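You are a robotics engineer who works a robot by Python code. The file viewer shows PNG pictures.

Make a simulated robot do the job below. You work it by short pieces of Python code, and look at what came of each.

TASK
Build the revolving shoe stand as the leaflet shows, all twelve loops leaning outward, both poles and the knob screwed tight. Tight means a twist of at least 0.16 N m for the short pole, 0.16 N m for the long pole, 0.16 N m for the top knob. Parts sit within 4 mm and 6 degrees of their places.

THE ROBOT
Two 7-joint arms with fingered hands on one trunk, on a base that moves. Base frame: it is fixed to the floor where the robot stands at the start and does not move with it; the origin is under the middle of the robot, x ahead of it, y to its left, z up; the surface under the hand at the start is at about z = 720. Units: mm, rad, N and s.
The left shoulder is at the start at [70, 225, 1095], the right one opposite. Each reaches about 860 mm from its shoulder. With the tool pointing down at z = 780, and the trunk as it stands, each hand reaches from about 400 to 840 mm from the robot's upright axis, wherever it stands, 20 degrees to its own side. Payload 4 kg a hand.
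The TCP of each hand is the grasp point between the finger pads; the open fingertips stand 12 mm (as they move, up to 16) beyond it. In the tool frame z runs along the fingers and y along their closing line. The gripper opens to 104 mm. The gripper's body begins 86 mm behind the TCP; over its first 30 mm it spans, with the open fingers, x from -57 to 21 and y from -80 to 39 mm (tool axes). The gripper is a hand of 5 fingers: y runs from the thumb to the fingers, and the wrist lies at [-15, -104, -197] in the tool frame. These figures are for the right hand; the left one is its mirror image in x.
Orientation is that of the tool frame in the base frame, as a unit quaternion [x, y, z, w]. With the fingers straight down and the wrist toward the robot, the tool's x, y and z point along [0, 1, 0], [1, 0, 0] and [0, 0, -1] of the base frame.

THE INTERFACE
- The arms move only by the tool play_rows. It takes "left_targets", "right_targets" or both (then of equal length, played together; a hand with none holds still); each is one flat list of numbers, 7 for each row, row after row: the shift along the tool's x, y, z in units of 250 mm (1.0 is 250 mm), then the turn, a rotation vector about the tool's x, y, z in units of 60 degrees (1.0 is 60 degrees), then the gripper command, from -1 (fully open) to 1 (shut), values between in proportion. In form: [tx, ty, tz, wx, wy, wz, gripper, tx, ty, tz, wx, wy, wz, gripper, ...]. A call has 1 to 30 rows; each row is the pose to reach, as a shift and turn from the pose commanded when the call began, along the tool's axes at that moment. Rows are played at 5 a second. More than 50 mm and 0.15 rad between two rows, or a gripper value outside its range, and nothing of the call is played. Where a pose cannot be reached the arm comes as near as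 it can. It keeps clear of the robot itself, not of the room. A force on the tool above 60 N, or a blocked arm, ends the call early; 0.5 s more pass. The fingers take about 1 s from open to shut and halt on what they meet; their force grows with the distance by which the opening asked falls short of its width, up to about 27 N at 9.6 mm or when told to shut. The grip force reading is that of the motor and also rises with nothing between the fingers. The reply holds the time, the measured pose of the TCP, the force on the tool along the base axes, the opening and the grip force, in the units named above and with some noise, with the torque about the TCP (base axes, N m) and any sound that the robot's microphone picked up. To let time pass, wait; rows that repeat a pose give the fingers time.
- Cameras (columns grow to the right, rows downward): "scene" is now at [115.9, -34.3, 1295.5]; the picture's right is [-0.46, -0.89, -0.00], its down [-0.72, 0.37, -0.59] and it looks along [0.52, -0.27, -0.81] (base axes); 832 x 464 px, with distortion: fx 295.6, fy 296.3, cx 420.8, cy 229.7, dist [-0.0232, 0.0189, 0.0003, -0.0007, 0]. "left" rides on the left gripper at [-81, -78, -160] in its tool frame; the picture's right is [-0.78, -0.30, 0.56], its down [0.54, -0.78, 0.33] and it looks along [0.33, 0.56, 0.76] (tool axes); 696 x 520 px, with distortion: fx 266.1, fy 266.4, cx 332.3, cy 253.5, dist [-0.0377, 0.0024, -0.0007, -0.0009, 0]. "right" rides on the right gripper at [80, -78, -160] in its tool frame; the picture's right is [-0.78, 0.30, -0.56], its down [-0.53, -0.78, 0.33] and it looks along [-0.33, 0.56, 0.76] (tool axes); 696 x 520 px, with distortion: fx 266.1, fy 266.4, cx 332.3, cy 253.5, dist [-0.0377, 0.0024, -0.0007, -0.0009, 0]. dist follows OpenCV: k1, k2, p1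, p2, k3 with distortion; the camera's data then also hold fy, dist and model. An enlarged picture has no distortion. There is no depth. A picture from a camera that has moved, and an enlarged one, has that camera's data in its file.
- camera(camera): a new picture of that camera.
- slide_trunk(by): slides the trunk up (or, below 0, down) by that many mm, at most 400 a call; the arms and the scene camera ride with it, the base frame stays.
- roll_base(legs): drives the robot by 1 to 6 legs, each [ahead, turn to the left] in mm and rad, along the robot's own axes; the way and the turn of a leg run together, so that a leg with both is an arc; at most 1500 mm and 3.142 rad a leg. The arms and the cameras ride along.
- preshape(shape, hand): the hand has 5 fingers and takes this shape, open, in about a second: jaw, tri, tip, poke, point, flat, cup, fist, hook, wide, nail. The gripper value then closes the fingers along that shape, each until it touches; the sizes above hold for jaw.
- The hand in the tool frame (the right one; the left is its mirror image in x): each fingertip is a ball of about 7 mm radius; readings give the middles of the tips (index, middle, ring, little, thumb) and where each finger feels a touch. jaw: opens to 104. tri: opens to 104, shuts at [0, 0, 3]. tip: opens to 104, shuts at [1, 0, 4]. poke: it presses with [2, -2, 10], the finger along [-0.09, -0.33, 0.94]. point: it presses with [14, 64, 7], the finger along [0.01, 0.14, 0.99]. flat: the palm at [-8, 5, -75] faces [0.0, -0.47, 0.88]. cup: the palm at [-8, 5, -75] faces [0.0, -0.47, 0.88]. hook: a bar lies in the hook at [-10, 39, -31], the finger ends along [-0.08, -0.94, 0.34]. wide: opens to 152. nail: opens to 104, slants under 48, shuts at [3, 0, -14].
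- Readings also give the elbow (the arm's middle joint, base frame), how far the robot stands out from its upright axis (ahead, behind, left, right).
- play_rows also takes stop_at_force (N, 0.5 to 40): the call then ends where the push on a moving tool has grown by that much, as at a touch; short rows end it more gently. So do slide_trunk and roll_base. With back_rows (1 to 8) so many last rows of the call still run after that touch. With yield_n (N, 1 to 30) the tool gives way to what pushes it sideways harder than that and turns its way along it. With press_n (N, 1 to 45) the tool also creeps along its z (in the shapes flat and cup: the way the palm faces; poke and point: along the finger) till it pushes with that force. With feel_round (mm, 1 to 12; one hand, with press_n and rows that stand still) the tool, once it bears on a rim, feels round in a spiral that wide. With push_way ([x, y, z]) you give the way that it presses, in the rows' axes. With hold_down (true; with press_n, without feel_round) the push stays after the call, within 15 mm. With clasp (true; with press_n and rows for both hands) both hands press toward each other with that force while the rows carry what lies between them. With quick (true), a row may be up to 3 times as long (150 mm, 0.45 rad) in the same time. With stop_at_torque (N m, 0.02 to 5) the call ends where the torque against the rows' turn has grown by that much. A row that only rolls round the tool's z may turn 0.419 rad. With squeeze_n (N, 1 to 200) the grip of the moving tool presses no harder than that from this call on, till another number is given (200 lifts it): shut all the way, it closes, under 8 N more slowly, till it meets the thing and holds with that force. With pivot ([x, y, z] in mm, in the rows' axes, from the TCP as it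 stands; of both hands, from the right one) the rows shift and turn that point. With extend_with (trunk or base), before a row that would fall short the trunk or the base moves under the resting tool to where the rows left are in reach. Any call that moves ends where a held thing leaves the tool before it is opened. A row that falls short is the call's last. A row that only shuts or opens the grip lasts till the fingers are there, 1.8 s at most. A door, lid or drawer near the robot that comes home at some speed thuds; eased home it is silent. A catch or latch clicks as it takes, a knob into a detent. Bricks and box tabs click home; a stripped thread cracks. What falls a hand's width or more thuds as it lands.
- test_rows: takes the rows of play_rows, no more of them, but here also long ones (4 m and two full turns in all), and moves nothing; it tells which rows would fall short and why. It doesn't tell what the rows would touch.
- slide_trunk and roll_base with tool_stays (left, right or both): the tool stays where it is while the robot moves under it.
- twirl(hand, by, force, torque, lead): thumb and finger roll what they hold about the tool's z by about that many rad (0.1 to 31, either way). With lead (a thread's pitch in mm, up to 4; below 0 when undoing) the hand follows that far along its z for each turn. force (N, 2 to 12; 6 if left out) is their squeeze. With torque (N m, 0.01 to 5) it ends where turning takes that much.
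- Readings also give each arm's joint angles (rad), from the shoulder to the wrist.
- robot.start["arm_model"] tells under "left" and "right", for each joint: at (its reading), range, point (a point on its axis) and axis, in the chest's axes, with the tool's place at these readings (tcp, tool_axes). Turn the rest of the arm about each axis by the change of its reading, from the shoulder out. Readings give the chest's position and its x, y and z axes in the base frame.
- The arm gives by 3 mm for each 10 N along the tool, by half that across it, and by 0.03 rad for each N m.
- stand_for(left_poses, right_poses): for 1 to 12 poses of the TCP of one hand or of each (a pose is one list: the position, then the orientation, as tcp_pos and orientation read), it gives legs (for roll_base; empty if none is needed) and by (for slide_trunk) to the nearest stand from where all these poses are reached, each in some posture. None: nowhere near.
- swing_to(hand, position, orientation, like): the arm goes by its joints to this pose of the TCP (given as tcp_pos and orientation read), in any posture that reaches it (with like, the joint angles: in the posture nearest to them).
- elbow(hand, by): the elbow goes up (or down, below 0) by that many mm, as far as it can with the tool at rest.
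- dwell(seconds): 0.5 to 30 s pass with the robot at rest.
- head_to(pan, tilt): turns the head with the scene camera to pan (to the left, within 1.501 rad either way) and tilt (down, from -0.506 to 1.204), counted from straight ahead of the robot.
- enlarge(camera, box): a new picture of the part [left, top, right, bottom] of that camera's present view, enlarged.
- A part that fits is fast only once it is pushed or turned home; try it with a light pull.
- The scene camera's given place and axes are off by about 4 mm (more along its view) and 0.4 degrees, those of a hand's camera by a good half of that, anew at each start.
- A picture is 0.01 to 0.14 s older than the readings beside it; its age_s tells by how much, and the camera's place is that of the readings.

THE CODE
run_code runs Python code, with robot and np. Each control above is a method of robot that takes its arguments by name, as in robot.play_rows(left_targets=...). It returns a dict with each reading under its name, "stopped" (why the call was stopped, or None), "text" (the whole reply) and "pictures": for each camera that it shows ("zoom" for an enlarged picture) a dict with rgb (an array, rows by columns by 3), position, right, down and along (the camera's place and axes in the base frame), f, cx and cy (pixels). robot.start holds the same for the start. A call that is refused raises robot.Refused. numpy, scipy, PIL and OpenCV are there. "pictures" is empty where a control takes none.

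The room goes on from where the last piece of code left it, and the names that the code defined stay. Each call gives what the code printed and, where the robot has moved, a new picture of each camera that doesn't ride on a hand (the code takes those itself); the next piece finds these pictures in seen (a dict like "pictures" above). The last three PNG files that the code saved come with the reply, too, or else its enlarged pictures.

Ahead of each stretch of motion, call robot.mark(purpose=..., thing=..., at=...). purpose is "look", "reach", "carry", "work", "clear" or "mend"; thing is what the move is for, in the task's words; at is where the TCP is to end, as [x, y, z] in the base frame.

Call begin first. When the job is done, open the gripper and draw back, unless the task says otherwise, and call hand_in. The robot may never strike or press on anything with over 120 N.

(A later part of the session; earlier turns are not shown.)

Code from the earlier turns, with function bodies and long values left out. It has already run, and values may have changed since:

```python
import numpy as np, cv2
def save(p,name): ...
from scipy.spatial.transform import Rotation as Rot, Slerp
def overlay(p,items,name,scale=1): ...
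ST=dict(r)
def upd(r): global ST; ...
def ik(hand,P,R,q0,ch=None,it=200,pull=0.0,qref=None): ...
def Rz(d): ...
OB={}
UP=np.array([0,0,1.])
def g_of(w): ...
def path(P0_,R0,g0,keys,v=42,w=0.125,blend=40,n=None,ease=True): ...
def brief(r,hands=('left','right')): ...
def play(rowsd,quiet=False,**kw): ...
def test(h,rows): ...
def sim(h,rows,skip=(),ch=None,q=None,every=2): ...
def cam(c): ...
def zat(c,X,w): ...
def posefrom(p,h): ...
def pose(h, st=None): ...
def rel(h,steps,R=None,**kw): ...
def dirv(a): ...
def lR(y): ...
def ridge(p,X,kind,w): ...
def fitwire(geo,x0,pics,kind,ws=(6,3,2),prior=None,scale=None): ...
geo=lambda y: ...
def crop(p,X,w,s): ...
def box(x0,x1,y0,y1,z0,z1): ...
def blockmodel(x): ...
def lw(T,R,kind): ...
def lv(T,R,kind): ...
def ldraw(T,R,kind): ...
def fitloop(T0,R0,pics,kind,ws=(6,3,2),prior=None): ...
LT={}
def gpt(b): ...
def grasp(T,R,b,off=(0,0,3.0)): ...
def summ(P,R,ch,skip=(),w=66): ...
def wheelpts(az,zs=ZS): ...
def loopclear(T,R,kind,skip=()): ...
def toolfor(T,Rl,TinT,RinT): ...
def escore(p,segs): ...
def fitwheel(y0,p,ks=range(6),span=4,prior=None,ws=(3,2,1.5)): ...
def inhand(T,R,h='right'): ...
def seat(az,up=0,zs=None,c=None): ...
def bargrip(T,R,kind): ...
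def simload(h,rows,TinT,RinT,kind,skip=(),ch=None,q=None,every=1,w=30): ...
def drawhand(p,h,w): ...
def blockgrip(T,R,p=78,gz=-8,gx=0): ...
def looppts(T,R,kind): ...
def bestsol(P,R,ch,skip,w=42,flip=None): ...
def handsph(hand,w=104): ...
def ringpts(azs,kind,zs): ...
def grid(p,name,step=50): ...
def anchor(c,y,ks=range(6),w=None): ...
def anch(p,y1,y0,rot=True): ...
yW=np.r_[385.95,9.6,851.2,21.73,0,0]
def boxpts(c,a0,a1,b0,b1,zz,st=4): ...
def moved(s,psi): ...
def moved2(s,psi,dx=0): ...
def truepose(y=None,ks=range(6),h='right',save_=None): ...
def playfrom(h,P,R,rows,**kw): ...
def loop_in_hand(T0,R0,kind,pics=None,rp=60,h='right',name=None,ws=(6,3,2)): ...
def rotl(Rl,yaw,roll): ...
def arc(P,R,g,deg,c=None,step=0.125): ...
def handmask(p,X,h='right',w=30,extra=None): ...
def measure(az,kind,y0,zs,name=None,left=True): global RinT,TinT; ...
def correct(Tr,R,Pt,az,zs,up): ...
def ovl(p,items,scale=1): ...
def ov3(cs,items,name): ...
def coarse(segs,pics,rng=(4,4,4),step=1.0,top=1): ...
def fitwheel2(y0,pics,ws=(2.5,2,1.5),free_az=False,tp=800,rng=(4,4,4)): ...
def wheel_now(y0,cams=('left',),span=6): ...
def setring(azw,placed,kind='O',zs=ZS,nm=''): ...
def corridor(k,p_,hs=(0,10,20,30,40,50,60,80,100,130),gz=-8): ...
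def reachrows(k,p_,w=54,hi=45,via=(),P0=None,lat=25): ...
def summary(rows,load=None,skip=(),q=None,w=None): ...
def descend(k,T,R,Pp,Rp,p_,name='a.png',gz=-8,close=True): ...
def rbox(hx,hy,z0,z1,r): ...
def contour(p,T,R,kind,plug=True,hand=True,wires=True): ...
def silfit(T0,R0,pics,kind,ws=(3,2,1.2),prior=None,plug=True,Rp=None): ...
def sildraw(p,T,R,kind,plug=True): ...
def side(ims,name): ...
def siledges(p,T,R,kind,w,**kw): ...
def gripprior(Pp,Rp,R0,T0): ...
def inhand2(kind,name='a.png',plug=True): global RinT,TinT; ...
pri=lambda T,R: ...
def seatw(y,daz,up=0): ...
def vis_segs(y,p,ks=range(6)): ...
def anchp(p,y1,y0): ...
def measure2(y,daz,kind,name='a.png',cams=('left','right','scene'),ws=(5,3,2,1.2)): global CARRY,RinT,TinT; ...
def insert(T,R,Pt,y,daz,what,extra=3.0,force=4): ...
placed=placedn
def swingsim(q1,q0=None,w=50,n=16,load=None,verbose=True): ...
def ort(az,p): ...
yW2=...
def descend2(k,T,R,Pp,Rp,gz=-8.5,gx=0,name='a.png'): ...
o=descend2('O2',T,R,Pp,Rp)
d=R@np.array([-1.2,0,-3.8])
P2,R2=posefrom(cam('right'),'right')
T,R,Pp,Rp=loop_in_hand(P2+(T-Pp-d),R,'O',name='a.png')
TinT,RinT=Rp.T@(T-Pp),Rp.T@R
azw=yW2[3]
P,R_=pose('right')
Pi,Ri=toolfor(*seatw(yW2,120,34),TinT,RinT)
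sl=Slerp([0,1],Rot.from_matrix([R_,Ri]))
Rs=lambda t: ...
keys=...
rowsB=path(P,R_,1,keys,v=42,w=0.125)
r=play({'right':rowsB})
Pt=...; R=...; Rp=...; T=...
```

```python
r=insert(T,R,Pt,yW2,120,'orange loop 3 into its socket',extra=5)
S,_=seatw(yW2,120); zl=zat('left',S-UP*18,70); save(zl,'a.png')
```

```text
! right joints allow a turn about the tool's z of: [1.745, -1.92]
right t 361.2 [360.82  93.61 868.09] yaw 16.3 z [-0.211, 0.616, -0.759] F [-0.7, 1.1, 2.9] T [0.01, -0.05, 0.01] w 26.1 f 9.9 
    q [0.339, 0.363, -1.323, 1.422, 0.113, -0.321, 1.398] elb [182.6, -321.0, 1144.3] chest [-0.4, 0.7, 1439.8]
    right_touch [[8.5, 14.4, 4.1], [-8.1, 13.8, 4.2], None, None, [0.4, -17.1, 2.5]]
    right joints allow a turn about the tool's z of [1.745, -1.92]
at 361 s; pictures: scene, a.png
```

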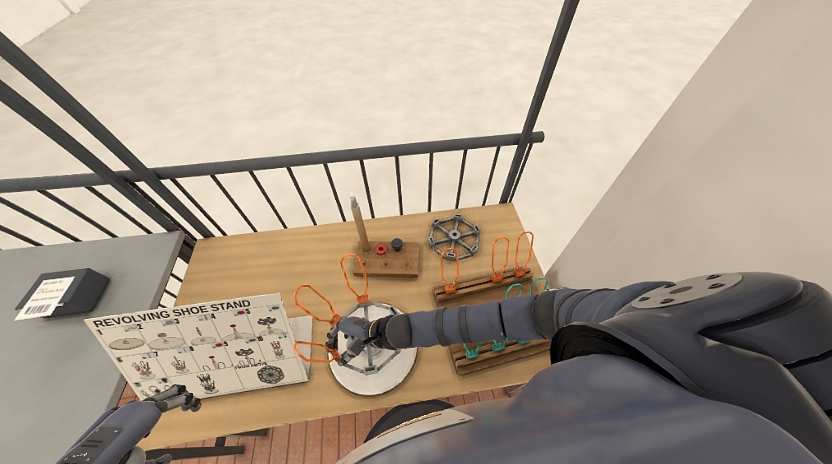

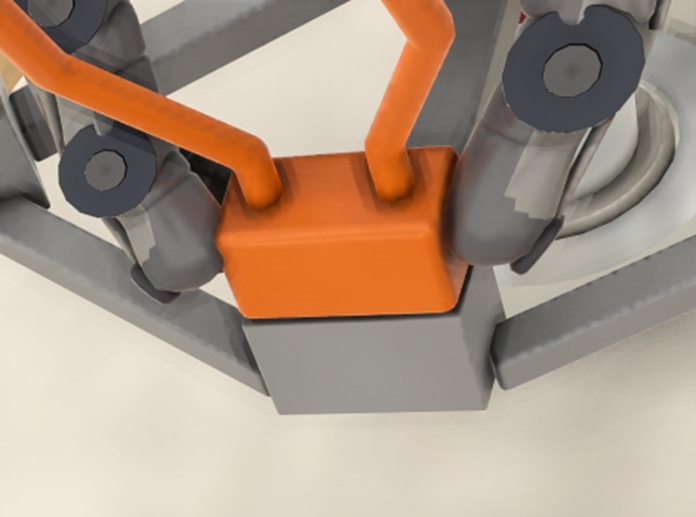

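```python
placed=[0,60,120]; FULL=[0,1,2]; setring(azw,placed)
def pickkeys(k,p_,w=54,lat=25):
    T,R=LT[k]; Pg,Rg=blockgrip(T,R,p=p_); xo=R[:,0]; top=(195 if k[0]=='O' else 150)
    off=(3,9,10) if p_>75 else (15,18,18) if p_>60 else (25,24,22)
    return [(Pg+UP*top+R[:,1]*lat-xo*off[0],Rg,g_of(w),70),(Pg+UP*90-xo*off[1],Rg,g_of(w),20),(Pg+UP*45-xo*off[2],Rg,g_of(w))],Pg,Rg
P,R=pose('right'); ks,Pg,Rg=pickkeys('O3',82)
sl=Slerp([0,1],Rot.from_matrix([R,Rg])); Rs=lambda t:sl(t).as_matrix()
keys=[(P-R[:,2]*55+UP*8,R,g_of(44),25),(np.array([345,-120,960.]),Rs(0.45),g_of(50),80)]+ks
rowsR=path(P,R,g_of(38),keys)
q=sim('right',rowsR,every=2)
q=ik('right',Pg,Rg,q)[0]; print(q)
Ti,Ri_=Rg.T@(LT['O3'][0]-Pg),Rg.T@LT['O3'][1]
def carryrows(P,R_,y,daz,TinT,RinT,via,lift=95,v=42):
    Pi,Ri=toolfor(*seatw(y,daz,34),TinT,RinT); yaw=lambda R:np.degrees(np.arctan2((R@RinT)[1,0],(R@RinT)[0,0])); a0=yaw(R_); a1=y[3]+daz
    a1=a0+(a1-a0+60)%360-60
    E=Rz(a1-a0).T@Ri; sl=Slerp([0,1],Rot.from_matrix([R_,E])); Rs=lambda t:Rz((a1-a0)*t)@sl(t).as_matrix()
    keys=[(P+np.array([0,6,lift]),R_,1,45)]+[(np.array(p,float),Rs(t),1,b) for p,t,b in via]+[(Pi+UP*32,Ri,1,25),(Pi,Ri,1)]
    return path(P,R_,1,keys,v=v,w=0.13),Pi,Ri
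rowsB,Pi,Ri=carryrows(Pg,Rg,yW2,180,Ti,Ri_,[((385,-340,960),0.12,60),((325,-120,950),0.6,70)],lift=135)
simload('right',rowsB,Ti,Ri_,'O',skip=['O3','railF'],q=q,every=2,w=28)
```

```text
0 [363.  86. 879.] e0 [ 0.35  0.4  -1.33  1.48  0.13 -0.34  1.4 ] [ 186. -332. 1149.] [(0, 'ring', 'thumb'), (15, 'stud', 'finger')]
2 [370.  47. 921.] e0 [ 0.35  0.54 -1.29  1.69  0.16 -0.47  1.44] [ 181. -375. 1167.] [(43, 'ring', 'finger'), (47, 'stud', 'finger')]
4 [363.  -1. 932.] e0 [ 0.17  0.6  -1.11  1.87  0.   -0.71  1.59] [ 131. -394. 1163.] [(43, 'stud', 'finger'), (67, 'ring', 'finger')]
6 [356. -49. 943.] e0 [ 0.04  0.64 -1.    2.01 -0.11 -0.93  1.73] [  96. -407. 1166.] [(71, 'stud', 'finger'), (84, 'ring', 'finger')]
8 [350. -98. 954.] e0 [-0.05  0.67 -0.91  2.11 -0.16 -1.15  1.86] [  74. -415. 1171.] [(89, 'stud', 'finger'), (105, 'wall', 'upper')]
10 [ 354. -154.  961.] e0 [-0.09  0.69 -0.82  2.16 -0.15 -1.35  1.95] [  65. -422. 1176.] [(96, 'wall', 'upper'), (118, 'T1', 'finger')]
12 [ 369. -215.  965.] e0 [-0.09  0.7  -0.7   2.15 -0.08 -1.51  2.02] [  68. -427. 1180.] [(92, 'wall', 'upper'), (95, 'O1', 'finger')]
14 [ 385. -277.  968.] e0 [-0.05  0.71 -0.59  2.08 -0.01 -1.65  2.08] [  77. -429. 1181.] [(80, 'O1', 'finger'), (92, 'wall', 'upper')]
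16 [ 400. -339.  971.] e0 [ 0.01  0.7  -0.49  1.97  0.05 -1.78  2.11] [  94. -428. 1181.] [(72, 'O3', 'finger'), (88, 'O1', 'thumb')]
18 [ 412. -394.  961.] e0 [ 0.07  0.68 -0.43  1.79  0.07 -1.83  2.14] [ 111. -424. 1180.] [(45, 'O3', 'finger'), (71, 'O4', 'finger')]
20 [ 409. -420.  895.] e0 [ 0.07  0.64 -0.46  1.56  0.03 -1.64  2.18] [ 110. -412. 1171.] [(23, 'O3', 'finger'), (32, 'O4', 'finger')]
22 [ 406. -426.  836.] e0 [ 0.09  0.57 -0.5   1.34 -0.02 -1.47  2.21] [ 117. -393. 1160.] [(8, 'O3', 'finger'), (11, 'T5', 'finger')]
23 [ 405. -426.  824.] e0 [ 0.1   0.55 -0.51  1.29 -0.03 -1.44  2.22] [ 120. -388. 1157.] [(8, 'O3', 'finger'), (9, 'T5', 'finger')]
[ 0.19  0.46 -0.55  1.02 -0.07 -1.28  2.24]
0 [ 415. -427.  792.] e0 [ 0.17  0.49 -0.54  1.1  -0.06 -1.33  2.23] [ 140. -369. 1151.] (7, 'T5', 'body') ((27, 'O4'), 754)
2 [ 415. -424.  862.] e0 [ 0.1   0.59 -0.48  1.42 -0.   -1.55  2.19] [ 120. -399. 1164.] (28, 'O4', 'finger') ((40, 'O4'), 824)
4 [ 407. -399.  926.] e0 [ 0.04  0.68 -0.47  1.72  0.03 -1.7   2.13] [ 103. -423. 1178.] (59, 'T5', 'finger') ((56, 'T5'), 887)
6 [ 387. -345.  953.] e0 [-0.02  0.73 -0.57  1.95 -0.02 -1.72  2.06] [  87. -436. 1187.] (79, 'T5', 'finger') ((71, 'T5'), 915)
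8 [ 375. -303.  958.] e0 [-0.04  0.77 -0.67  2.06 -0.08 -1.64  1.97] [  80. -445. 1195.] (78, 'wall', 'upper') ((92, 'O1'), 920)
10 [ 364. -264.  957.] e0 [-0.05  0.81 -0.77  2.12 -0.13 -1.52  1.86] [  78. -452. 1201.] (71, 'wall', 'upper') ((94, 'T1'), 918)
12 [ 354. -225.  955.] e0 [-0.04  0.83 -0.87  2.15 -0.18 -1.4   1.74] [  80. -456. 1205.] (67, 'wall', 'upper') ((80, 'T1'), 916)
14 [ 343. -187.  953.] e0 [-0.    0.84 -0.96  2.17 -0.19 -1.27  1.6 ] [  86. -458. 1207.] (67, 'wall', 'upper') ((82, 'T1'), 914)
16 [ 333. -148.  951.] e0 [ 0.05  0.84 -1.05  2.17 -0.18 -1.15  1.44] [  97. -457. 1207.] (71, 'wall', 'upper') ((94, 'stud'), 913)
18 [ 324. -112.  949.] e0 [ 0.13  0.83 -1.14  2.15 -0.1  -1.02  1.25] [ 114. -453. 1207.] (78, 'wall', 'upper') ((66, 'stud'), 911)
20 [319. -80. 947.] e0 [ 0.25  0.81 -1.24  2.11  0.05 -0.91  1.03] [ 141. -448. 1207.] (80, 'stud', 'finger') ((53, 'stud'), 908)
22 [314. -48. 944.] e0 [ 0.4   0.76 -1.36  2.05  0.24 -0.82  0.79] [ 176. -436. 1210.] (78, 'stud', 'finger') ((50, 'stud'), 906)
24 [309. -17. 942.] e0 [ 0.56  0.69 -1.5   1.97  0.47 -0.74  0.54] [ 218. -417. 1216.] (79, 'stud', 'finger') ((53, 'stud'), 903)
26 [304.  15. 940.] e0 [ 0.73  0.59 -1.64  1.88  0.73 -0.67  0.26] [ 264. -388. 1227.] (52, 'ring', 'finger') ((45, 'stud'), 901)
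28 [301.  30. 918.] e0 [ 0.79  0.51 -1.73  1.76  0.88 -0.6   0.09] [ 283. -364. 1228.] (33, 'ring', 'finger') ((24, 'stud'), 880)
29 [301.  30. 906.] e0 [ 0.78  0.49 -1.74  1.72  0.89 -0.57  0.07] [ 282. -360. 1224.] (29, 'ring', 'finger') ((12, 'stud'), 868)
at 361 s; pictures: none, as the robot has not moved
```

```python
robot.mark(purpose='clear',thing='orange loop 3',at=[float(x) for x in keys[0][0]])
r=rel('right',[((0,0,0),g_of(40))])
robot.mark(purpose='reach',thing='orange loop 4',at=[float(x) for x in Pg])
P,R=pose('right'); rowsR=path(P,R,g_of(40),keys)
r=playfrom('right',P,R,rowsR)
if np.linalg.norm(pose('right')[0]-rowsR[-1][0])<8:
    T,R,Pp,Rp=loop_in_hand(*LT['O3'],'O',name='a.png')
    y,p,model=wheel_now(np.r_[yW[:3],azw,0,0],cams=('scene',),span=2); overlay(p,model(y,p),'c.png'); yW2=y.copy()
```

```text
! right joints allow a turn about the tool's z of: [1.745, -1.92]
right t 362.7 [360.79  92.17 866.59] yaw 16.2 z [-0.212, 0.614, -0.76] F [0.3, -0.3, 0.2] T [0.0, -0.02, 0.02] w 39.8 f 0.0 
    q [0.339, 0.365, -1.323, 1.421, 0.113, -0.321, 1.398] elb [182.6, -321.0, 1144.3] chest [0.1, 0.6, 1439.8]
    right_mean force [-0.1, 0.47, 1.02]
    right joints allow a turn about the tool's z of [1.745, -1.92]
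  ! right joints allow a turn about the tool's z of: [1.745, -6.283]
right t 367.9 [ 406.   -426.35  824.82] yaw -99.1 z [0.092, -0.01, -0.996] F [0.0, -0.7, 0.0] T [-0.01, 0.02, -0.02] w 52.8 f 0.1 
    q [0.105, 0.562, -0.527, 1.297, -0.021, -1.438, 2.238] elb [121.7, -391.1, 1157.5] chest [0.0, 0.5, 1440.2]
    right joints allow a turn about the tool's z of [1.745, -6.283]
fit 0.17 46 dT [-4.01 -7.4  -5.85] dR [0.09 1.48 0.46] 
tips in loop [[-2.4, -27.4, 43.4], [-20.0, -27.7, 40.5], [-10.2, 41.6, 43.1]]
scene [386.81  10.17 851.23 -12.4 ] tilt [1.29 2.11] 0.24 0.99
at 368 s; pictures: scene, a.png, c.png
```

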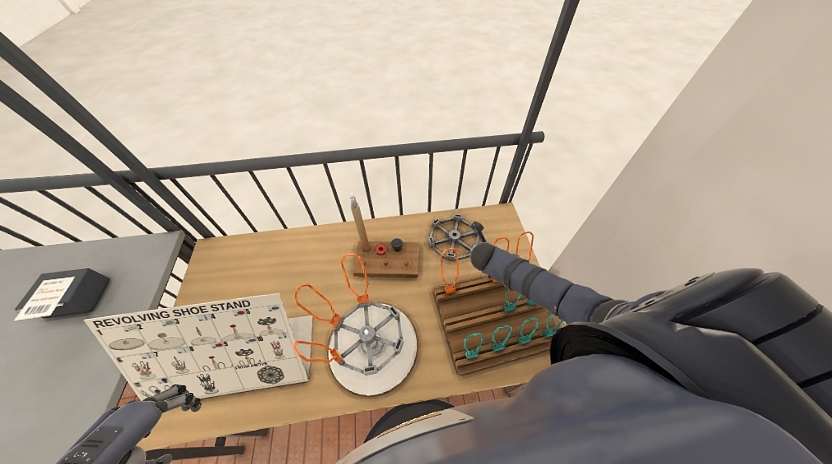

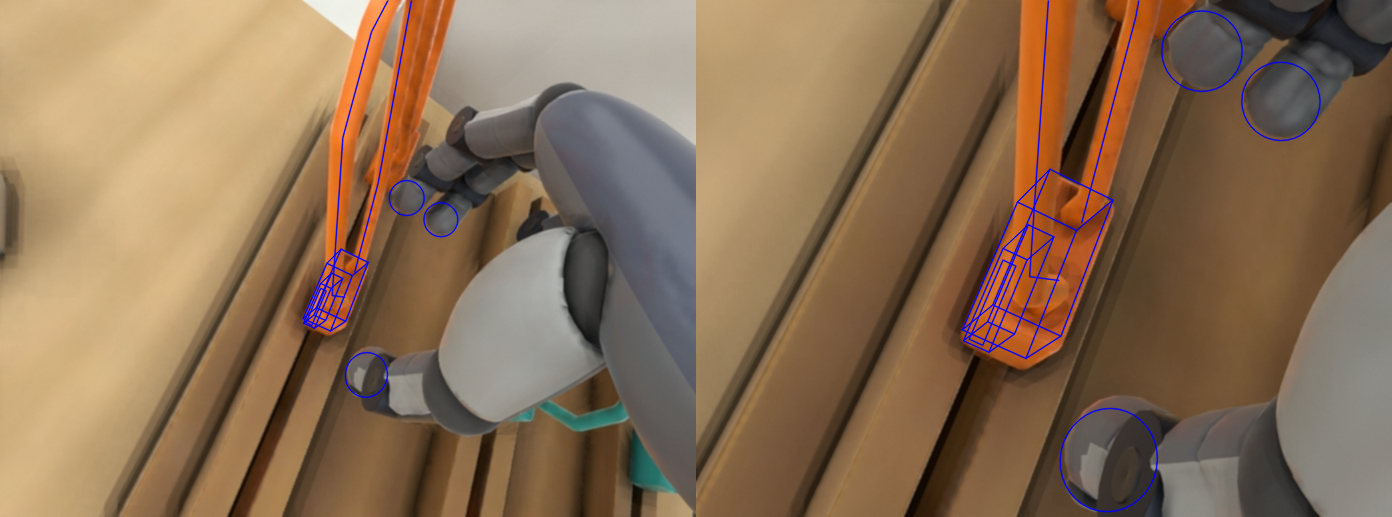

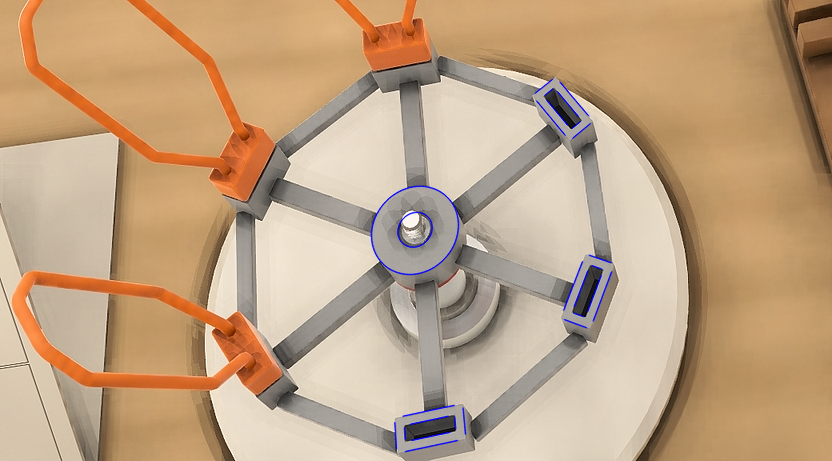

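```python
def racked(k,T0=None,name='a.png',tw=1.2):
    kind=k[0]; R0=LT[k][1]
    if kind=='O': R0=Rot.from_rotvec(R0[:,1]*np.radians(1.1)).as_matrix()@R0
    T0=LT[k][0] if T0 is None else T0
    pr=cam('right'); Pp,Rp=posefrom(pr,'right'); z=zat('right',T0+UP*8,200)
    T,R,res,n,off=silfit(T0,R0,[pr,z],kind,ws=(5,3,2,1.2),plug=False,prior=lambda T,R:np.r_[(T-T0)*np.array([.4,.4,tw]),Rot.from_matrix(R@R0.T).as_rotvec()*150])
    tp=np.array(ST['right_fingertips'])@Rp.T+Pp
    print('dT',(T-T0).round(2),'dR',np.degrees(R0.T@Rot.from_matrix(R@R0.T).as_rotvec()).round(2),round(res,2),n,off.round(2),'\ntips',((tp[[0,1,4]]-T)@R).round(1).tolist())
    if name: side([sildraw(z,T,R,kind,False),sildraw(pr,T,R,kind,False)],name)
    return T,R,Pp,Rp
T,R,Pp,Rp=racked('O3')
```

```text
dT [-2.29 -3.12  0.  ] dR [-0.13  0.22  0.07] 0.2 [130, 106] [0.03 0.18] 
tips [[-2.7, -31.9, 37.6], [-20.4, -32.3, 34.7], [-11.0, 37.1, 37.2]]
at 368 s; pictures: a.png
```

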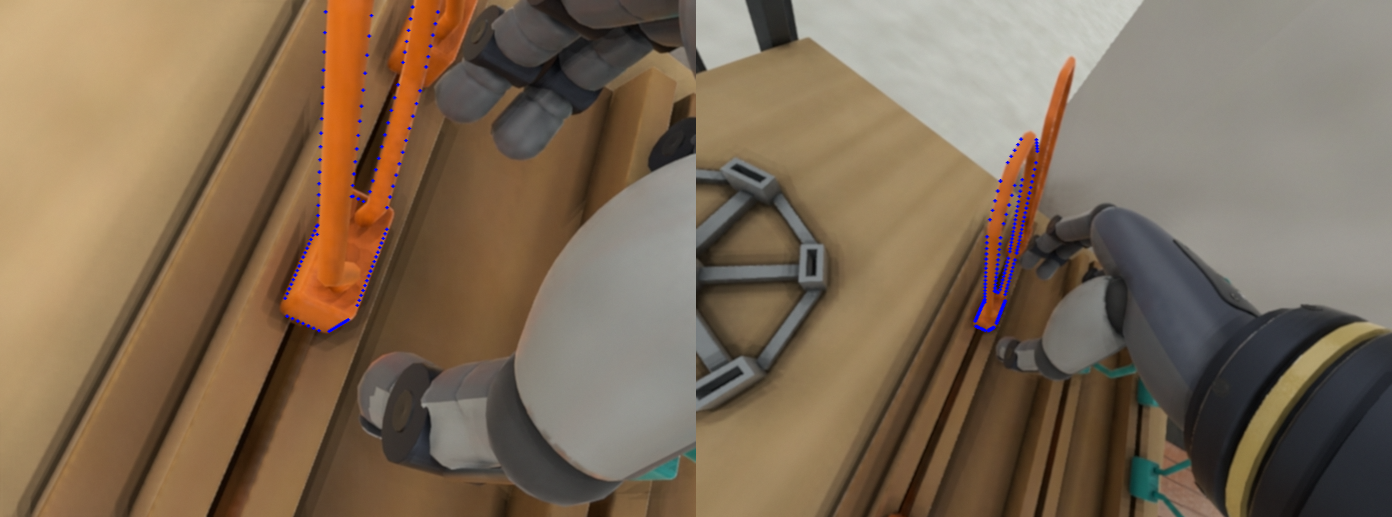

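```python
def descend(k,T,R,Pp,Rp,gz=-8.5,gx=0,name='a.png'):
    R0=LT[k][1]; d=T+R@np.array([gx,0,gz])-Rp[:,2]*3.3-Pp; xo=R0[:,0]; H=-d[2]; dl=d+UP*H; dx=dl@xo; dy=dl-xo*dx; print('d',d.round(1))
    st=[(dy+xo*(dx-off)-UP*(H-h),g_of(w)) for h,off,w in((H-7,min(dx,9),54),(28,6,52),(18,2,47),(9,0.7,43),(3,0,41),(0,0,40))]
    r=rel('right',st,stop_at_force=4)
    if r['stopped']: return None
    P2,R2=posefrom(cam('right'),'right')
    return racked(k,0.5*(P2+(T-Pp-d))+0.5*T,name=name)
o=descend('O3',T,R,Pp,Rp)
```

```text
d [  7.6  -2.8 -46.5]
  ! right joints allow a turn about the tool's z of: [1.047, -2.967]
right t 370.2 [ 412.43 -430.46  776.88] yaw -99.1 z [0.092, -0.01, -0.996] F [0.1, -0.6, -0.6] T [-0.02, -0.01, 0.0] w 41.2 f 0.0 
    q [0.178, 0.473, -0.55, 1.03, -0.07, -1.272, 2.25] elb [144.4, -362.7, 1150.8] chest [0.1, 0.4, 1440.2]
    right joints allow a turn about the tool's z of [1.047, -2.967]
dT [0.33 0.31 0.07] dR [-0.09  0.53 -0.73] 0.21 [136, 101] [0.96 0.77] 
tips [[9.6, -28.0, -8.5], [-8.3, -28.9, -11.4], [-1.7, 27.4, -9.6]]
at 370 s; pictures: scene, a.png
```

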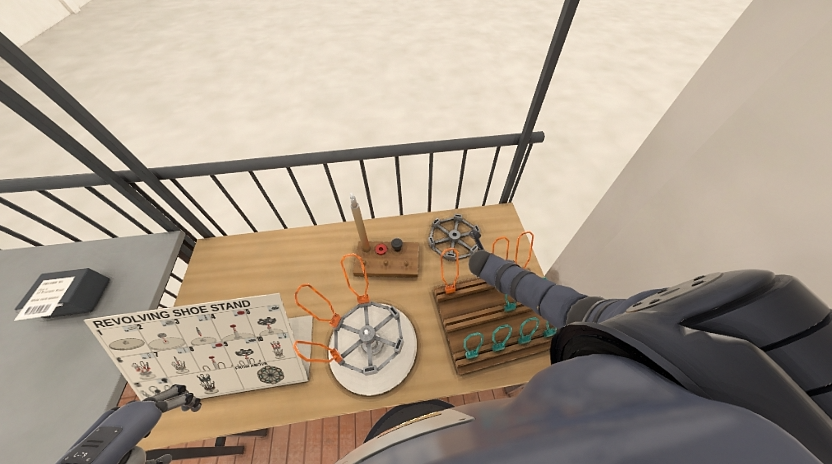

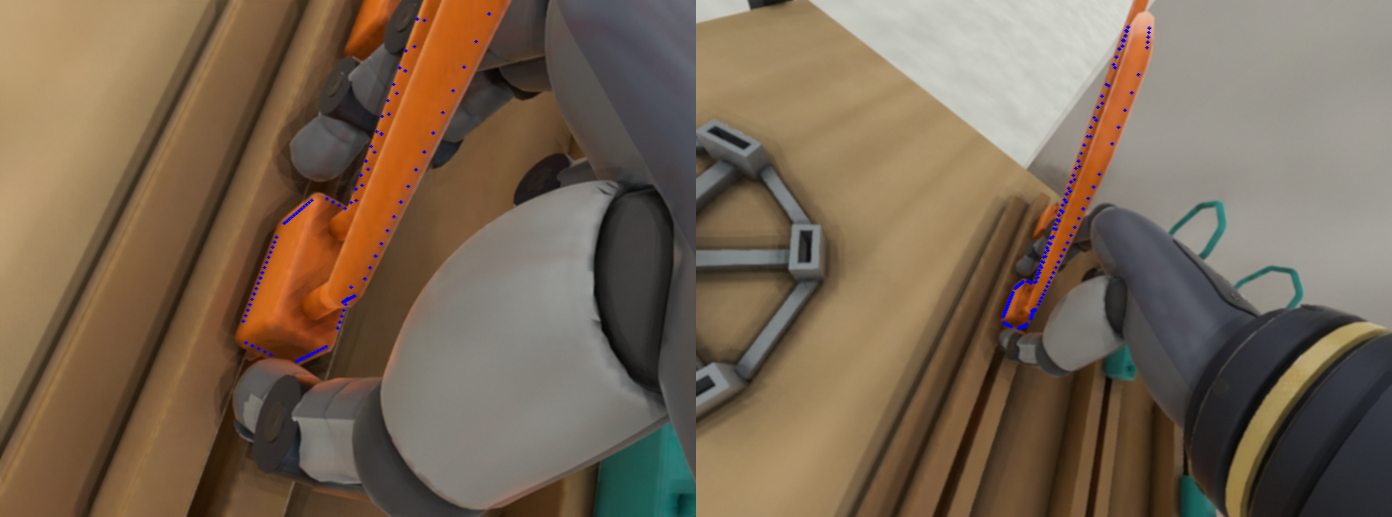

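```python
T,R,Pp,Rp=o
r=rel('right',[((0,0,0),1)],squeeze_n=10); print(ST['right_fingertips'])
T,R,Pp,Rp=racked('O3',T)
```

```text
! right joints allow a turn about the tool's z of: [1.047, -2.967]
right t 371.3 [ 412.13 -430.26  776.81] yaw -99.1 z [0.092, -0.01, -0.996] F [0.2, 1.6, -0.3] T [0.01, 0.03, 0.03] w 26.9 f 9.8 
    q [0.176, 0.473, -0.55, 1.031, -0.07, -1.272, 2.25] elb [144.4, -362.7, 1150.8] chest [0.1, 0.5, 1440.2]
    right_mean force [-0.19, 0.34, -0.05]
    right_touch [[8.9, 15.1, 3.9], [-4.9, 14.8, 4.3], None, None, [-0.1, -16.0, 3.4]]
    right joints allow a turn about the tool's z of [1.047, -2.967]
[[9.2, 19.8, 4.3], [-9.0, 19.1, 3.8], [-24.5, -6.5, -57.5], [-36.9, -7.9, -63.2], [0.0, -22.3, 2.9]]
dT [1.95 0.46 4.38] dR [-0.12  0.36  1.23] 0.13 [110, 72] [0.41 0.13] 
tips [[6.6, -21.6, -13.7], [-11.4, -20.5, -16.2], [-1.8, 20.7, -13.6]]
at 371 s; pictures: scene, a.png
```

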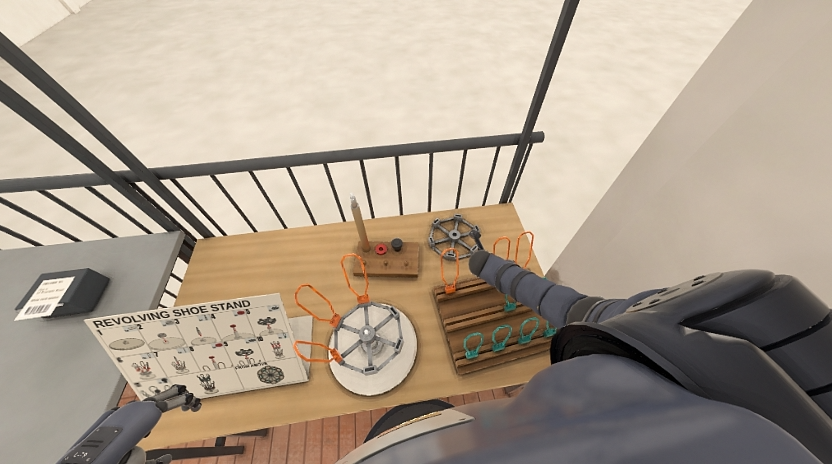

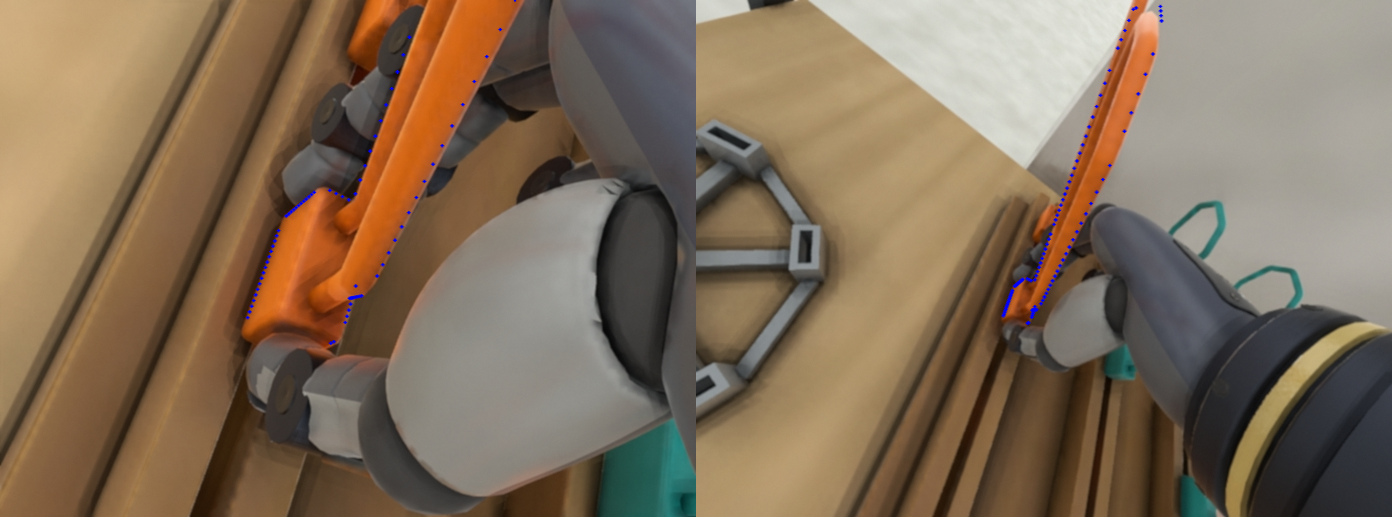

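```python
T0,R0=o[0]+o[1][:,0]*1.2+UP*0.5,o[1]; TinT,RinT=o[3].T@(T0-o[2]),o[3].T@R0
OB.pop('O3',None); azw=yW2[3]; setring(azw,placed)
P,R_=pose('right')
rowsB,Pi,Ri=carryrows(P,R_,yW2,180,TinT,RinT,[((385,-340,960),0.12,60),((325,-120,950),0.6,70)],lift=135)
q,wc,wl,em=summary(rowsB,(TinT,RinT,'O'),skip=['railF'],w=28)
if wc>=4 and wl>=6 and em<1:
    robot.mark(purpose='carry',thing='orange loop 4',at=[float(x) for x in Pi-UP*34])
    r=play({'right':rowsB}); print(ST['right_fingertips'])
    if not r['stopped']: T,R,Pt,Rp=measure2(yW2,180,'O')
```

```text
rows 31 err 0.0 margin 0.29 hand (4, 'T5', 'body', 0) load (10, 'stud', 30) q [ 0.77  0.47 -1.72  1.69  0.94 -0.6   0.02] elb [ 283. -353. 1221.]
  ! right joints allow a turn about the tool's z of: [2.269, -2.967]
right t 378.5 [300.08  32.69 905.58] yaw 78.0 z [-0.192, -0.001, -0.981] F [0.7, 0.0, -0.6] T [-0.02, 0.01, 0.04] w 25.4 f 10.5 
    q [0.775, 0.475, -1.728, 1.7, 0.923, -0.6, 0.047] elb [285.2, -355.1, 1219.8] chest [-0.1, 0.1, 1440.4]
    right_touch [[8.1, 15.9, 4.0], [-3.7, 14.1, 4.7], None, None, [0.1, -15.1, 3.2]]
    right joints allow a turn about the tool's z of [2.269, -2.967]
[[8.7, 20.2, 3.8], [-9.1, 15.7, 2.2], [-24.8, -4.0, -66.2], [-36.8, -4.6, -71.3], [-1.2, -19.8, 2.1]]
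left [ 1.36 -1.28  1.16  0.04] [ 0.01 -0.  ] 0.27 0.9 | right [ 0.66  0.21  1.23 -0.21] [-0.07 -0.  ] 0.25 0.98 | scene [-0.73 -0.3   3.88 -0.  ] [ 0. -0.] 0.16 1.0 | 
loop dT [ 0.23 -2.81  0.62] dR [0.47 0.69 6.93] 0.15 [152, 71, 75, 114, 99] [-0.01 -0.01  0.19  0.   -0.04]
TIP (radial,tangential,up) [ 2.44 -1.59 14.22] rot [0.32 0.64 6.61]
at 378 s; pictures: scene, a.png, b.png
```

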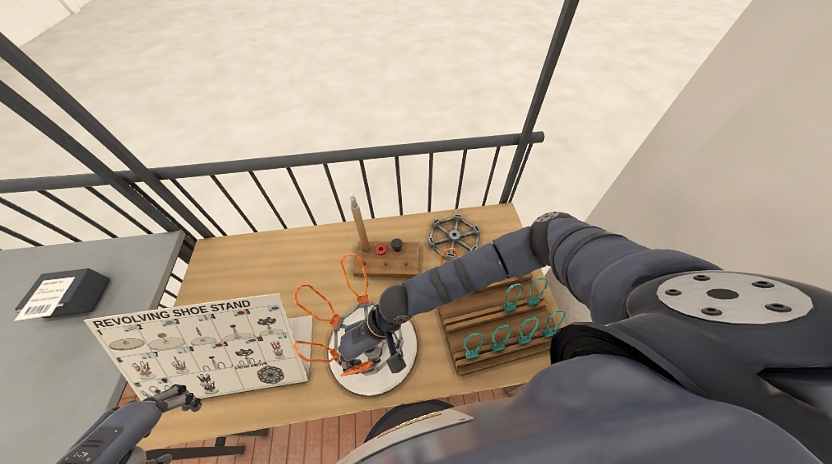

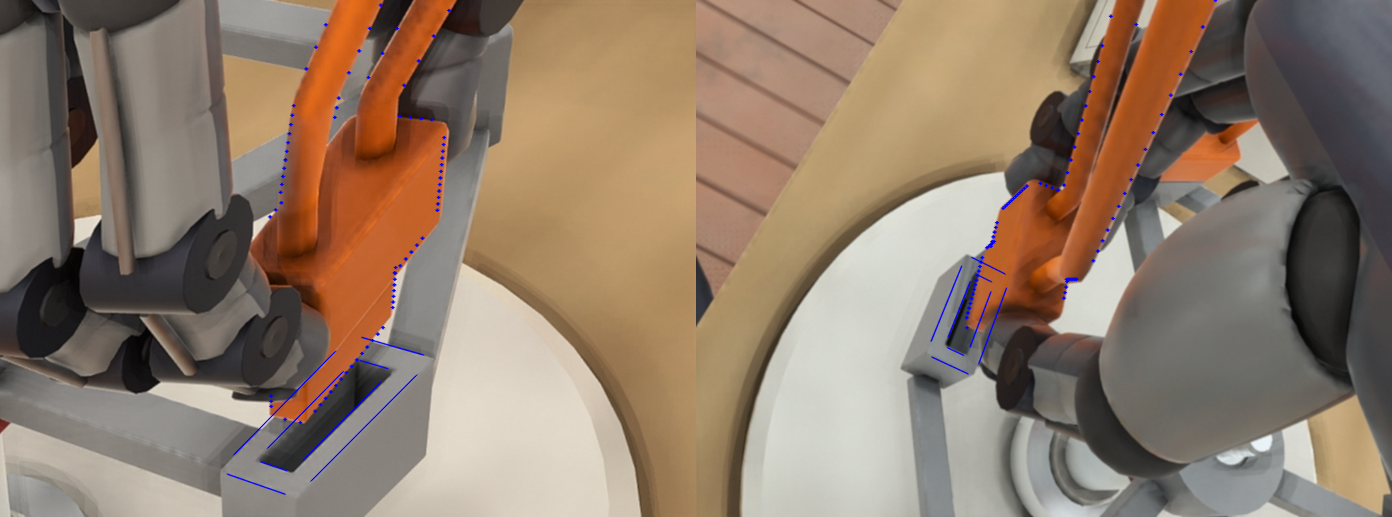

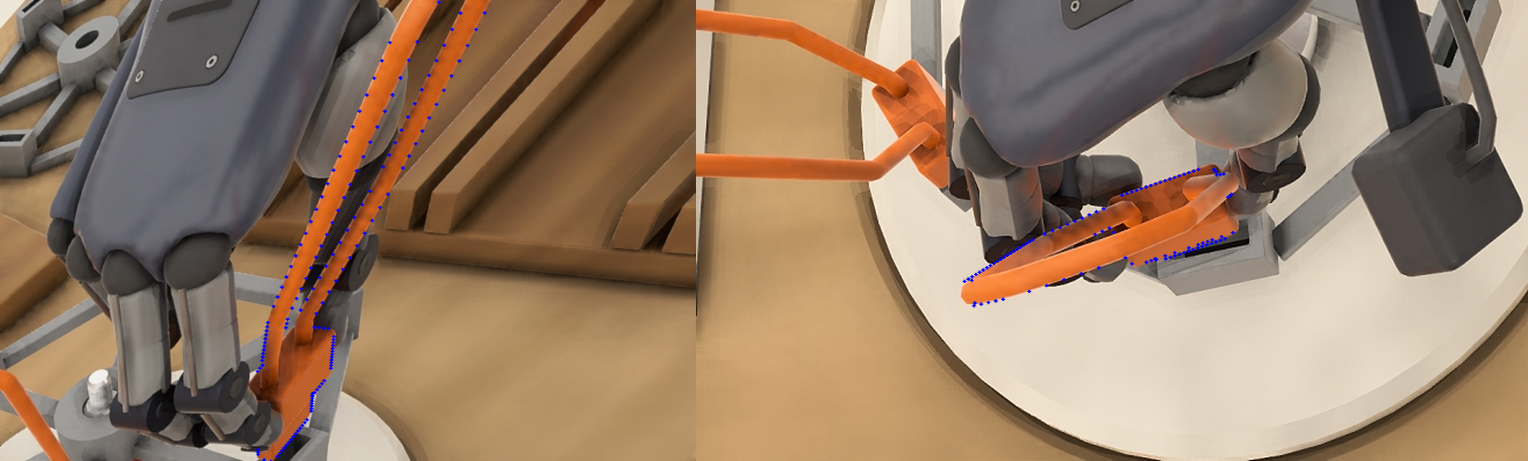

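```python
r=insert(T,R,Pt,yW2,180,'orange loop 4 into its socket',extra=5)
S,_=seatw(yW2,180); zl=zat('left',S-UP*18,70); save(zl,'a.png')
```

```text
STOPPED: stopped in row 9 (right hand): the force on the tool changed by as much as was asked; the commanded pose now lies on the row's line, as far along as the tool got
  ! right joints allow a turn about the tool's z of: [2.094, -0.175]
  ! stopped in row 9 (right hand): the force on the tool changed by as much as was asked; the commanded pose now lies on the row's line, as far along as the tool got
right t 381.2 [301.96  29.29 867.55] yaw 71.7 z [-0.192, 0.032, -0.981] F [-2.2, 0.3, 1.9] T [0.04, -0.01, 0.02] w 25.3 f 10.1 
    q [0.672, 0.466, -1.689, 1.599, 0.817, -0.524, 0.119] elb [259.7, -350.9, 1202.4] chest [-0.4, 0.7, 1440.4]
    right_touch [[8.5, 15.7, 4.2], None, None, None, [0.6, -14.9, 1.8]]
    right joints allow a turn about the tool's z of [2.094, -0.175]
at 381 s; pictures: scene, a.png
```

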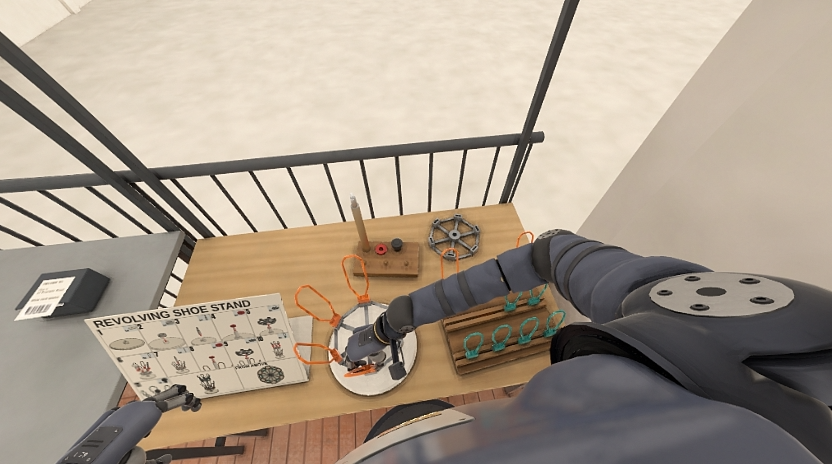

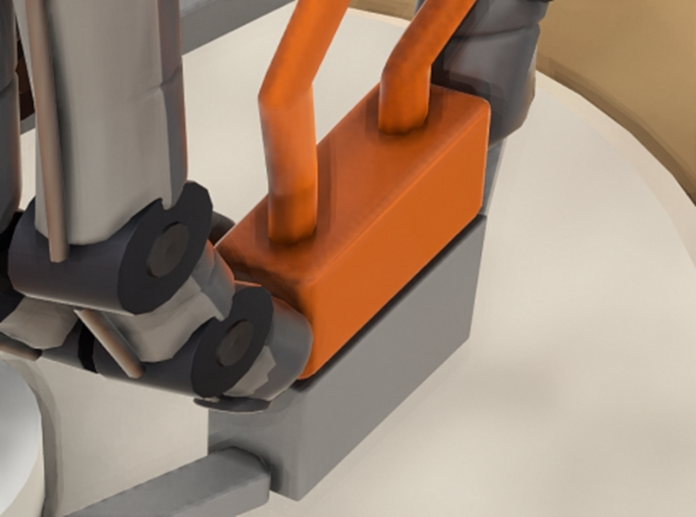

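```python
print(corridor('O4',82))
P,R=pose('right')
rowsT=arc(P,R,g_of(34),-61); Pe,Re,_=rowsT[-1]
azn=azw-60; placedn=[0,60,120,180]; setring(azn,placedn); xo=dirv(azn+180)
ks,Pg,Rg=pickkeys('O4',82)
sl=Slerp([0,1],Rot.from_matrix([Re,Rg])); Rs=lambda t:sl(t).as_matrix()
keys=[(Pe+UP*18-xo*2,Re,g_of(46),8),(Pe+UP*60-xo*16,Re,g_of(50),30),(np.array([335,-120,965.]),Rs(0.5),g_of(50),80)]+ks
rowsR=path(Pe,Re,g_of(34),keys)
q,_,_,_=summary(rowsT,skip=['stud','ring'])
q=sim('right',rowsR,q=q,every=2)
```

```text
[(0, 58, 0, np.float64(6.5), 'T6'), (10, 58, 2, np.float64(7.9), 'O4'), (20, 58, 2, np.float64(9.5), 'O4'), (30, 58, -4, np.float64(9.7), 'O4'), (40, 58, -10, np.float64(10.4), 'O4'), (50, 58, -10, np.float64(9.4), 'T6'), (60, 54, -12, np.float64(10.5), 'T6'), (80, 42, -8, np.float64(12.1), 'O4'), (100, 42, -2, np.float64(13.1), 'O4'), (130, 42, 0, np.float64(21.2), 'O4')]
rows 11 err 0.0 margin 0.21 hand (90, 'leaflet', 'finger', 10) load (999,) q [ 0.13  0.12 -1.08  1.5  -0.27 -0.96  1.11] elb [ 125. -244. 1115.]
0 [363.  91. 881.] e0 [ 0.13  0.13 -1.08  1.55 -0.25 -1.    1.09] [ 126. -248. 1115.] [(1, 'ring', 'thumb'), (20, 'stud', 'thumb')]
2 [365.  65. 930.] e0 [ 0.12  0.19 -1.04  1.77 -0.22 -1.17  1.08] [ 121. -269. 1117.] [(27, 'ring', 'thumb'), (63, 'stud', 'finger')]
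4 [357.  13. 940.] e0 [ 0.01  0.23 -0.96  1.89 -0.35 -1.3   1.23] [  87. -284. 1116.] [(53, 'stud', 'finger'), (58, 'ring', 'finger')]
6 [348. -38. 949.] e0 [-0.09  0.26 -0.88  1.99 -0.45 -1.43  1.36] [  57. -294. 1118.] [(33, 'ring', 'finger'), (82, 'stud', 'finger')]
8 [341. -90. 959.] e0 [-0.17  0.28 -0.79  2.06 -0.51 -1.55  1.48] [  34. -301. 1122.] [(11, 'ring', 'finger'), (96, 'stud', 'thumb')]
10 [ 343. -154.  965.] e0 [-0.22  0.31 -0.65  2.12 -0.5  -1.63  1.56] [  20. -315. 1127.] [(60, 'ring', 'finger'), (117, 'stud', 'thumb')]
12 [ 357. -234.  968.] e0 [-0.24  0.37 -0.46  2.12 -0.41 -1.67  1.62] [  18. -335. 1134.] [(88, 'ring', 'thumb'), (107, 'O1', 'finger')]
14 [ 372. -315.  970.] e0 [-0.22  0.41 -0.26  2.07 -0.3  -1.69  1.66] [  26. -351. 1139.] [(96, 'T5', 'finger'), (104, 'O1', 'finger')]
16 [ 388. -397.  972.] e0 [-0.16  0.44 -0.08  1.95 -0.22 -1.71  1.69] [  45. -364. 1143.] [(85, 'O4', 'finger'), (88, 'T5', 'finger')]
18 [ 400. -469.  962.] e0 [-0.09  0.47  0.03  1.75 -0.17 -1.68  1.72] [  69. -374. 1146.] [(46, 'O4', 'finger'), (87, 'T6', 'finger')]
20 [ 396. -499.  895.] e0 [-0.07  0.45  0.03  1.5  -0.19 -1.48  1.78] [  75. -369. 1144.] [(23, 'O4', 'finger'), (51, 'T6', 'finger')]
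22 [ 393. -504.  837.] e0 [-0.02  0.42 -0.01  1.27 -0.24 -1.3   1.85] [  88. -358. 1139.] [(8, 'O4', 'finger'), (11, 'T6', 'finger')]
23 [ 393. -504.  825.] e0 [-0.01  0.41 -0.02  1.22 -0.25 -1.26  1.86] [  92. -355. 1138.] [(8, 'O4', 'finger'), (9, 'T6', 'finger')]
at 381 s; pictures: none, as the robot has not moved
```

```python
keys=[(Pe+UP*18-xo*3,Re,g_of(48),8),(Pe+UP*60-xo*16,Re,g_of(50),30),(np.array([316,-115,968.]),Rs(0.5),g_of(50),80)]+ks
rowsR=path(Pe,Re,g_of(46),keys)
rowsT[-1]=(Pe,Re,g_of(42))
summary(rowsR[1:],q=ik('right',Pe,Re,[0.13,0.12,-1.08,1.5,-0.27,-0.96,1.11])[0])
robot.mark(purpose='work',thing='lower wheel, turn to the next socket',at=[float(x) for x in Pe])
r=rel('right',[((0,0,0),g_of(34))])
r=playfrom('right',P,R,rowsT)
if not r['stopped'] and np.linalg.norm(pose('right')[0]-Pe)<5:
    robot.mark(purpose='reach',thing='orange loop 5',at=[float(x) for x in Pg])
    r=playfrom('right',Pe,Re,rowsR)
    azw=azn; placed=placedn; FULL=[0,1,2,3]
    if np.linalg.norm(pose('right')[0]-rowsR[-1][0])<8:
        T,R,Pp,Rp=racked('O4')
        y,p,model=wheel_now(np.r_[yW[:3],azw,0,0],cams=('scene',),span=4); overlay(p,model(y,p),'c.png'); yW2=y.copy()
```

```text
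rows 24 err 0.0 margin 0.25 hand (8, 'O4', 'finger', 22) load (999,) q [-0.01  0.41 -0.02  1.22 -0.25 -1.26  1.86] elb [  92. -355. 1138.]
  ! right joints allow a turn about the tool's z of: [2.094, -0.175]
right t 382.5 [303.05  28.6  866.8 ] yaw 71.6 z [-0.192, 0.03, -0.981] F [-0.2, -0.1, 0.6] T [-0.01, 0.0, 0.01] w 32.3 f 0.1 
    q [0.672, 0.464, -1.689, 1.597, 0.817, -0.522, 0.119] elb [262.3, -352.3, 1201.8] chest [0.1, 0.5, 1440.4]
    right_mean force [-0.79, 0.1, 0.34]
    right joints allow a turn about the tool's z of [2.094, -0.175]
  ! right joints allow a turn about the tool's z of: [0.524, -1.396]
right t 385.2 [362.31  90.5  866.13] yaw 10.4 z [-0.069, 0.178, -0.982] F [0.7, -1.2, -0.5] T [0.0, 0.01, -0.02] w 41.9 f 0.1 
    q [0.136, 0.117, -1.086, 1.497, -0.265, -0.972, 1.121] elb [127.1, -245.6, 1116.0] chest [0.9, -1.1, 1440.2]
    right_touch [None, None, None, None, [1.9, -23.5, 2.8]]
    right joints allow a turn about the tool's z of [0.524, -1.396]
  ! right joints allow a turn about the tool's z of: [1.571, -3.142]
right t 390.7 [ 389.51 -504.09  825.57] yaw -99.3 z [0.085, -0.014, -0.996] F [1.5, -0.4, 0.1] T [-0.01, 0.02, -0.02] w 53.4 f 0.0 
    q [-0.016, 0.417, -0.026, 1.239, -0.243, -1.278, 1.873] elb [89.2, -358.3, 1138.5] chest [1.0, -1.5, 1440.2]
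    right joints allow a turn about the tool's z of [1.571, -3.142]
dT [-1.16 -1.83  0.06] dR [-0.45  0.17  0.18] 0.16 [155, 113] [-0.16  0.08] 
tips [[-7.9, -32.9, 36.9], [-25.2, -33.2, 33.7], [-15.5, 35.2, 36.2]]
scene [387.25   9.89 851.32 -67.62] tilt [2.77 0.94] 0.22 1.0
at 391 s; pictures: scene, a.png, c.png
```

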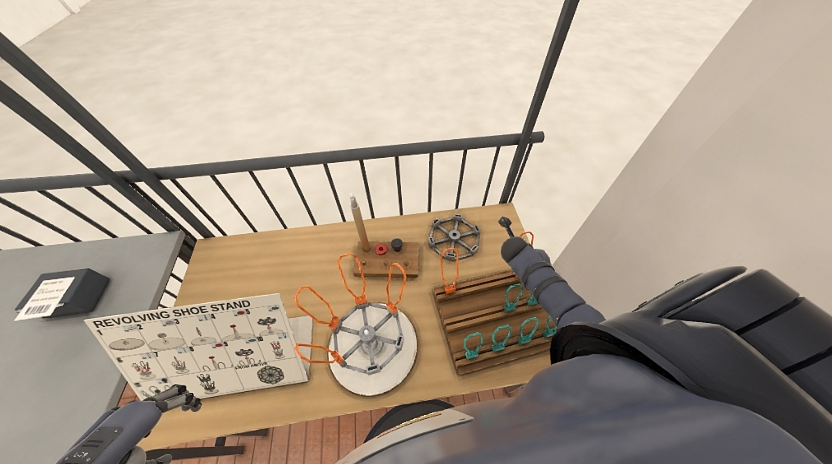

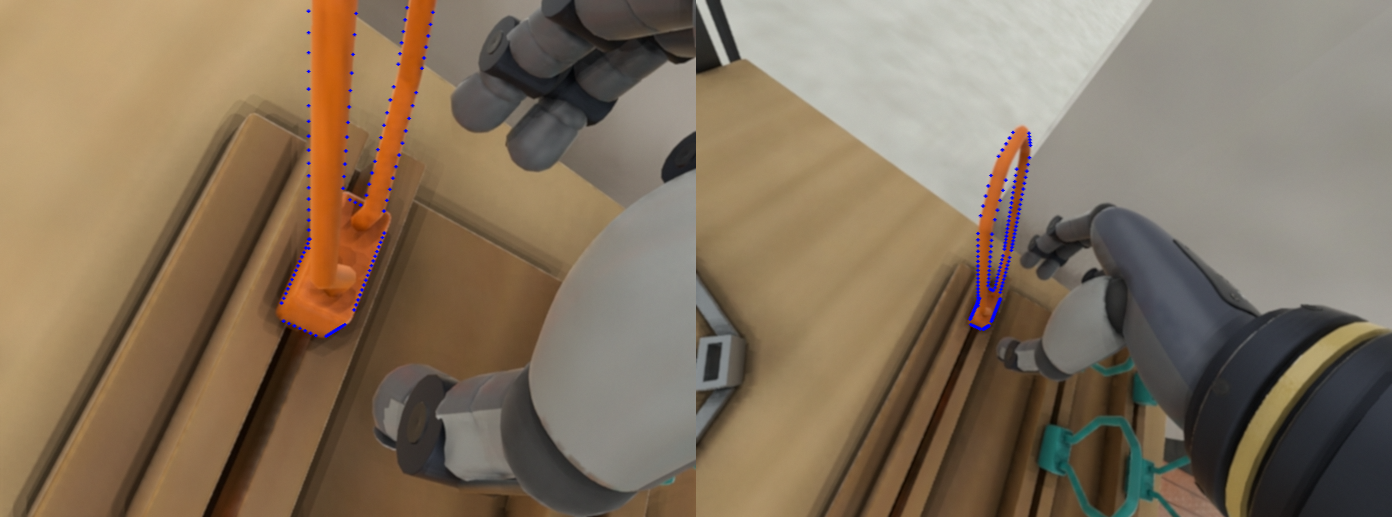

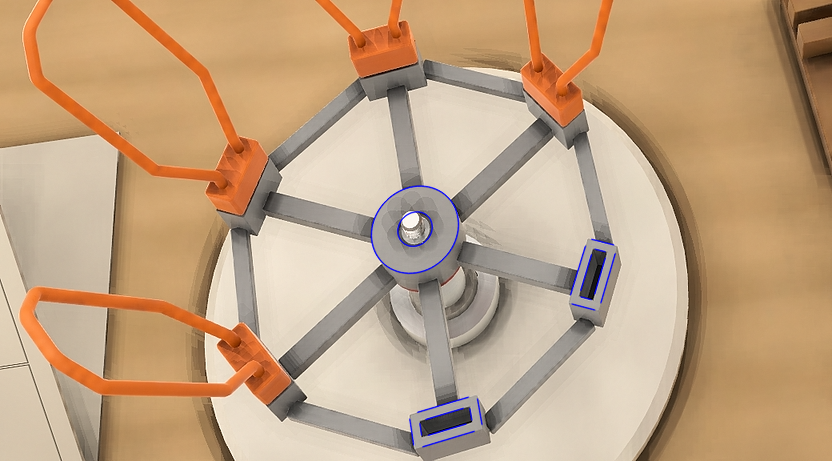

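```python
azw=yW2[3]; setring(azw,placed)
o=descend('O4',T,R,Pp,Rp)
if o:
    T,R,Pp,Rp=o; tp=((np.array(ST['right_fingertips'])@Rp.T+Pp)[[0,1,4]]-T)@R
    if abs(tp[:,0].mean())<1.6 and abs(tp[:,2].mean()+8.5)<3.5:
        r=rel('right',[((0,0,0),1)],squeeze_n=10); print(ST['right_fingertips'])
        side([cam('right')['rgb'],zat('right',T+UP*8,200)['rgb']],'b.png')
```

```text
d [ 12.2  -2.8 -45.7]
  ! right joints allow a turn about the tool's z of: [0.873, -2.443]
right t 393.2 [ 404.2  -508.16  781.61] yaw -99.4 z [0.085, -0.013, -0.996] F [0.1, -0.2, 0.7] T [0.03, -0.03, 0.0] w 41.3 f 0.1 
    q [0.113, 0.377, -0.061, 0.949, -0.298, -1.115, 1.925] elb [132.2, -344.6, 1136.8] chest [1.1, -1.4, 1440.2]
    right joints allow a turn about the tool's z of [0.873, -2.443]
dT [0.17 0.92 0.01] dR [-0.4   0.17 -1.58] 0.19 [116, 88] [0.53 0.55] 
tips [[11.2, -27.7, -6.5], [-7.1, -28.8, -8.9], [1.0, 27.1, -7.0]]
at 393 s; pictures: scene, a.png
```

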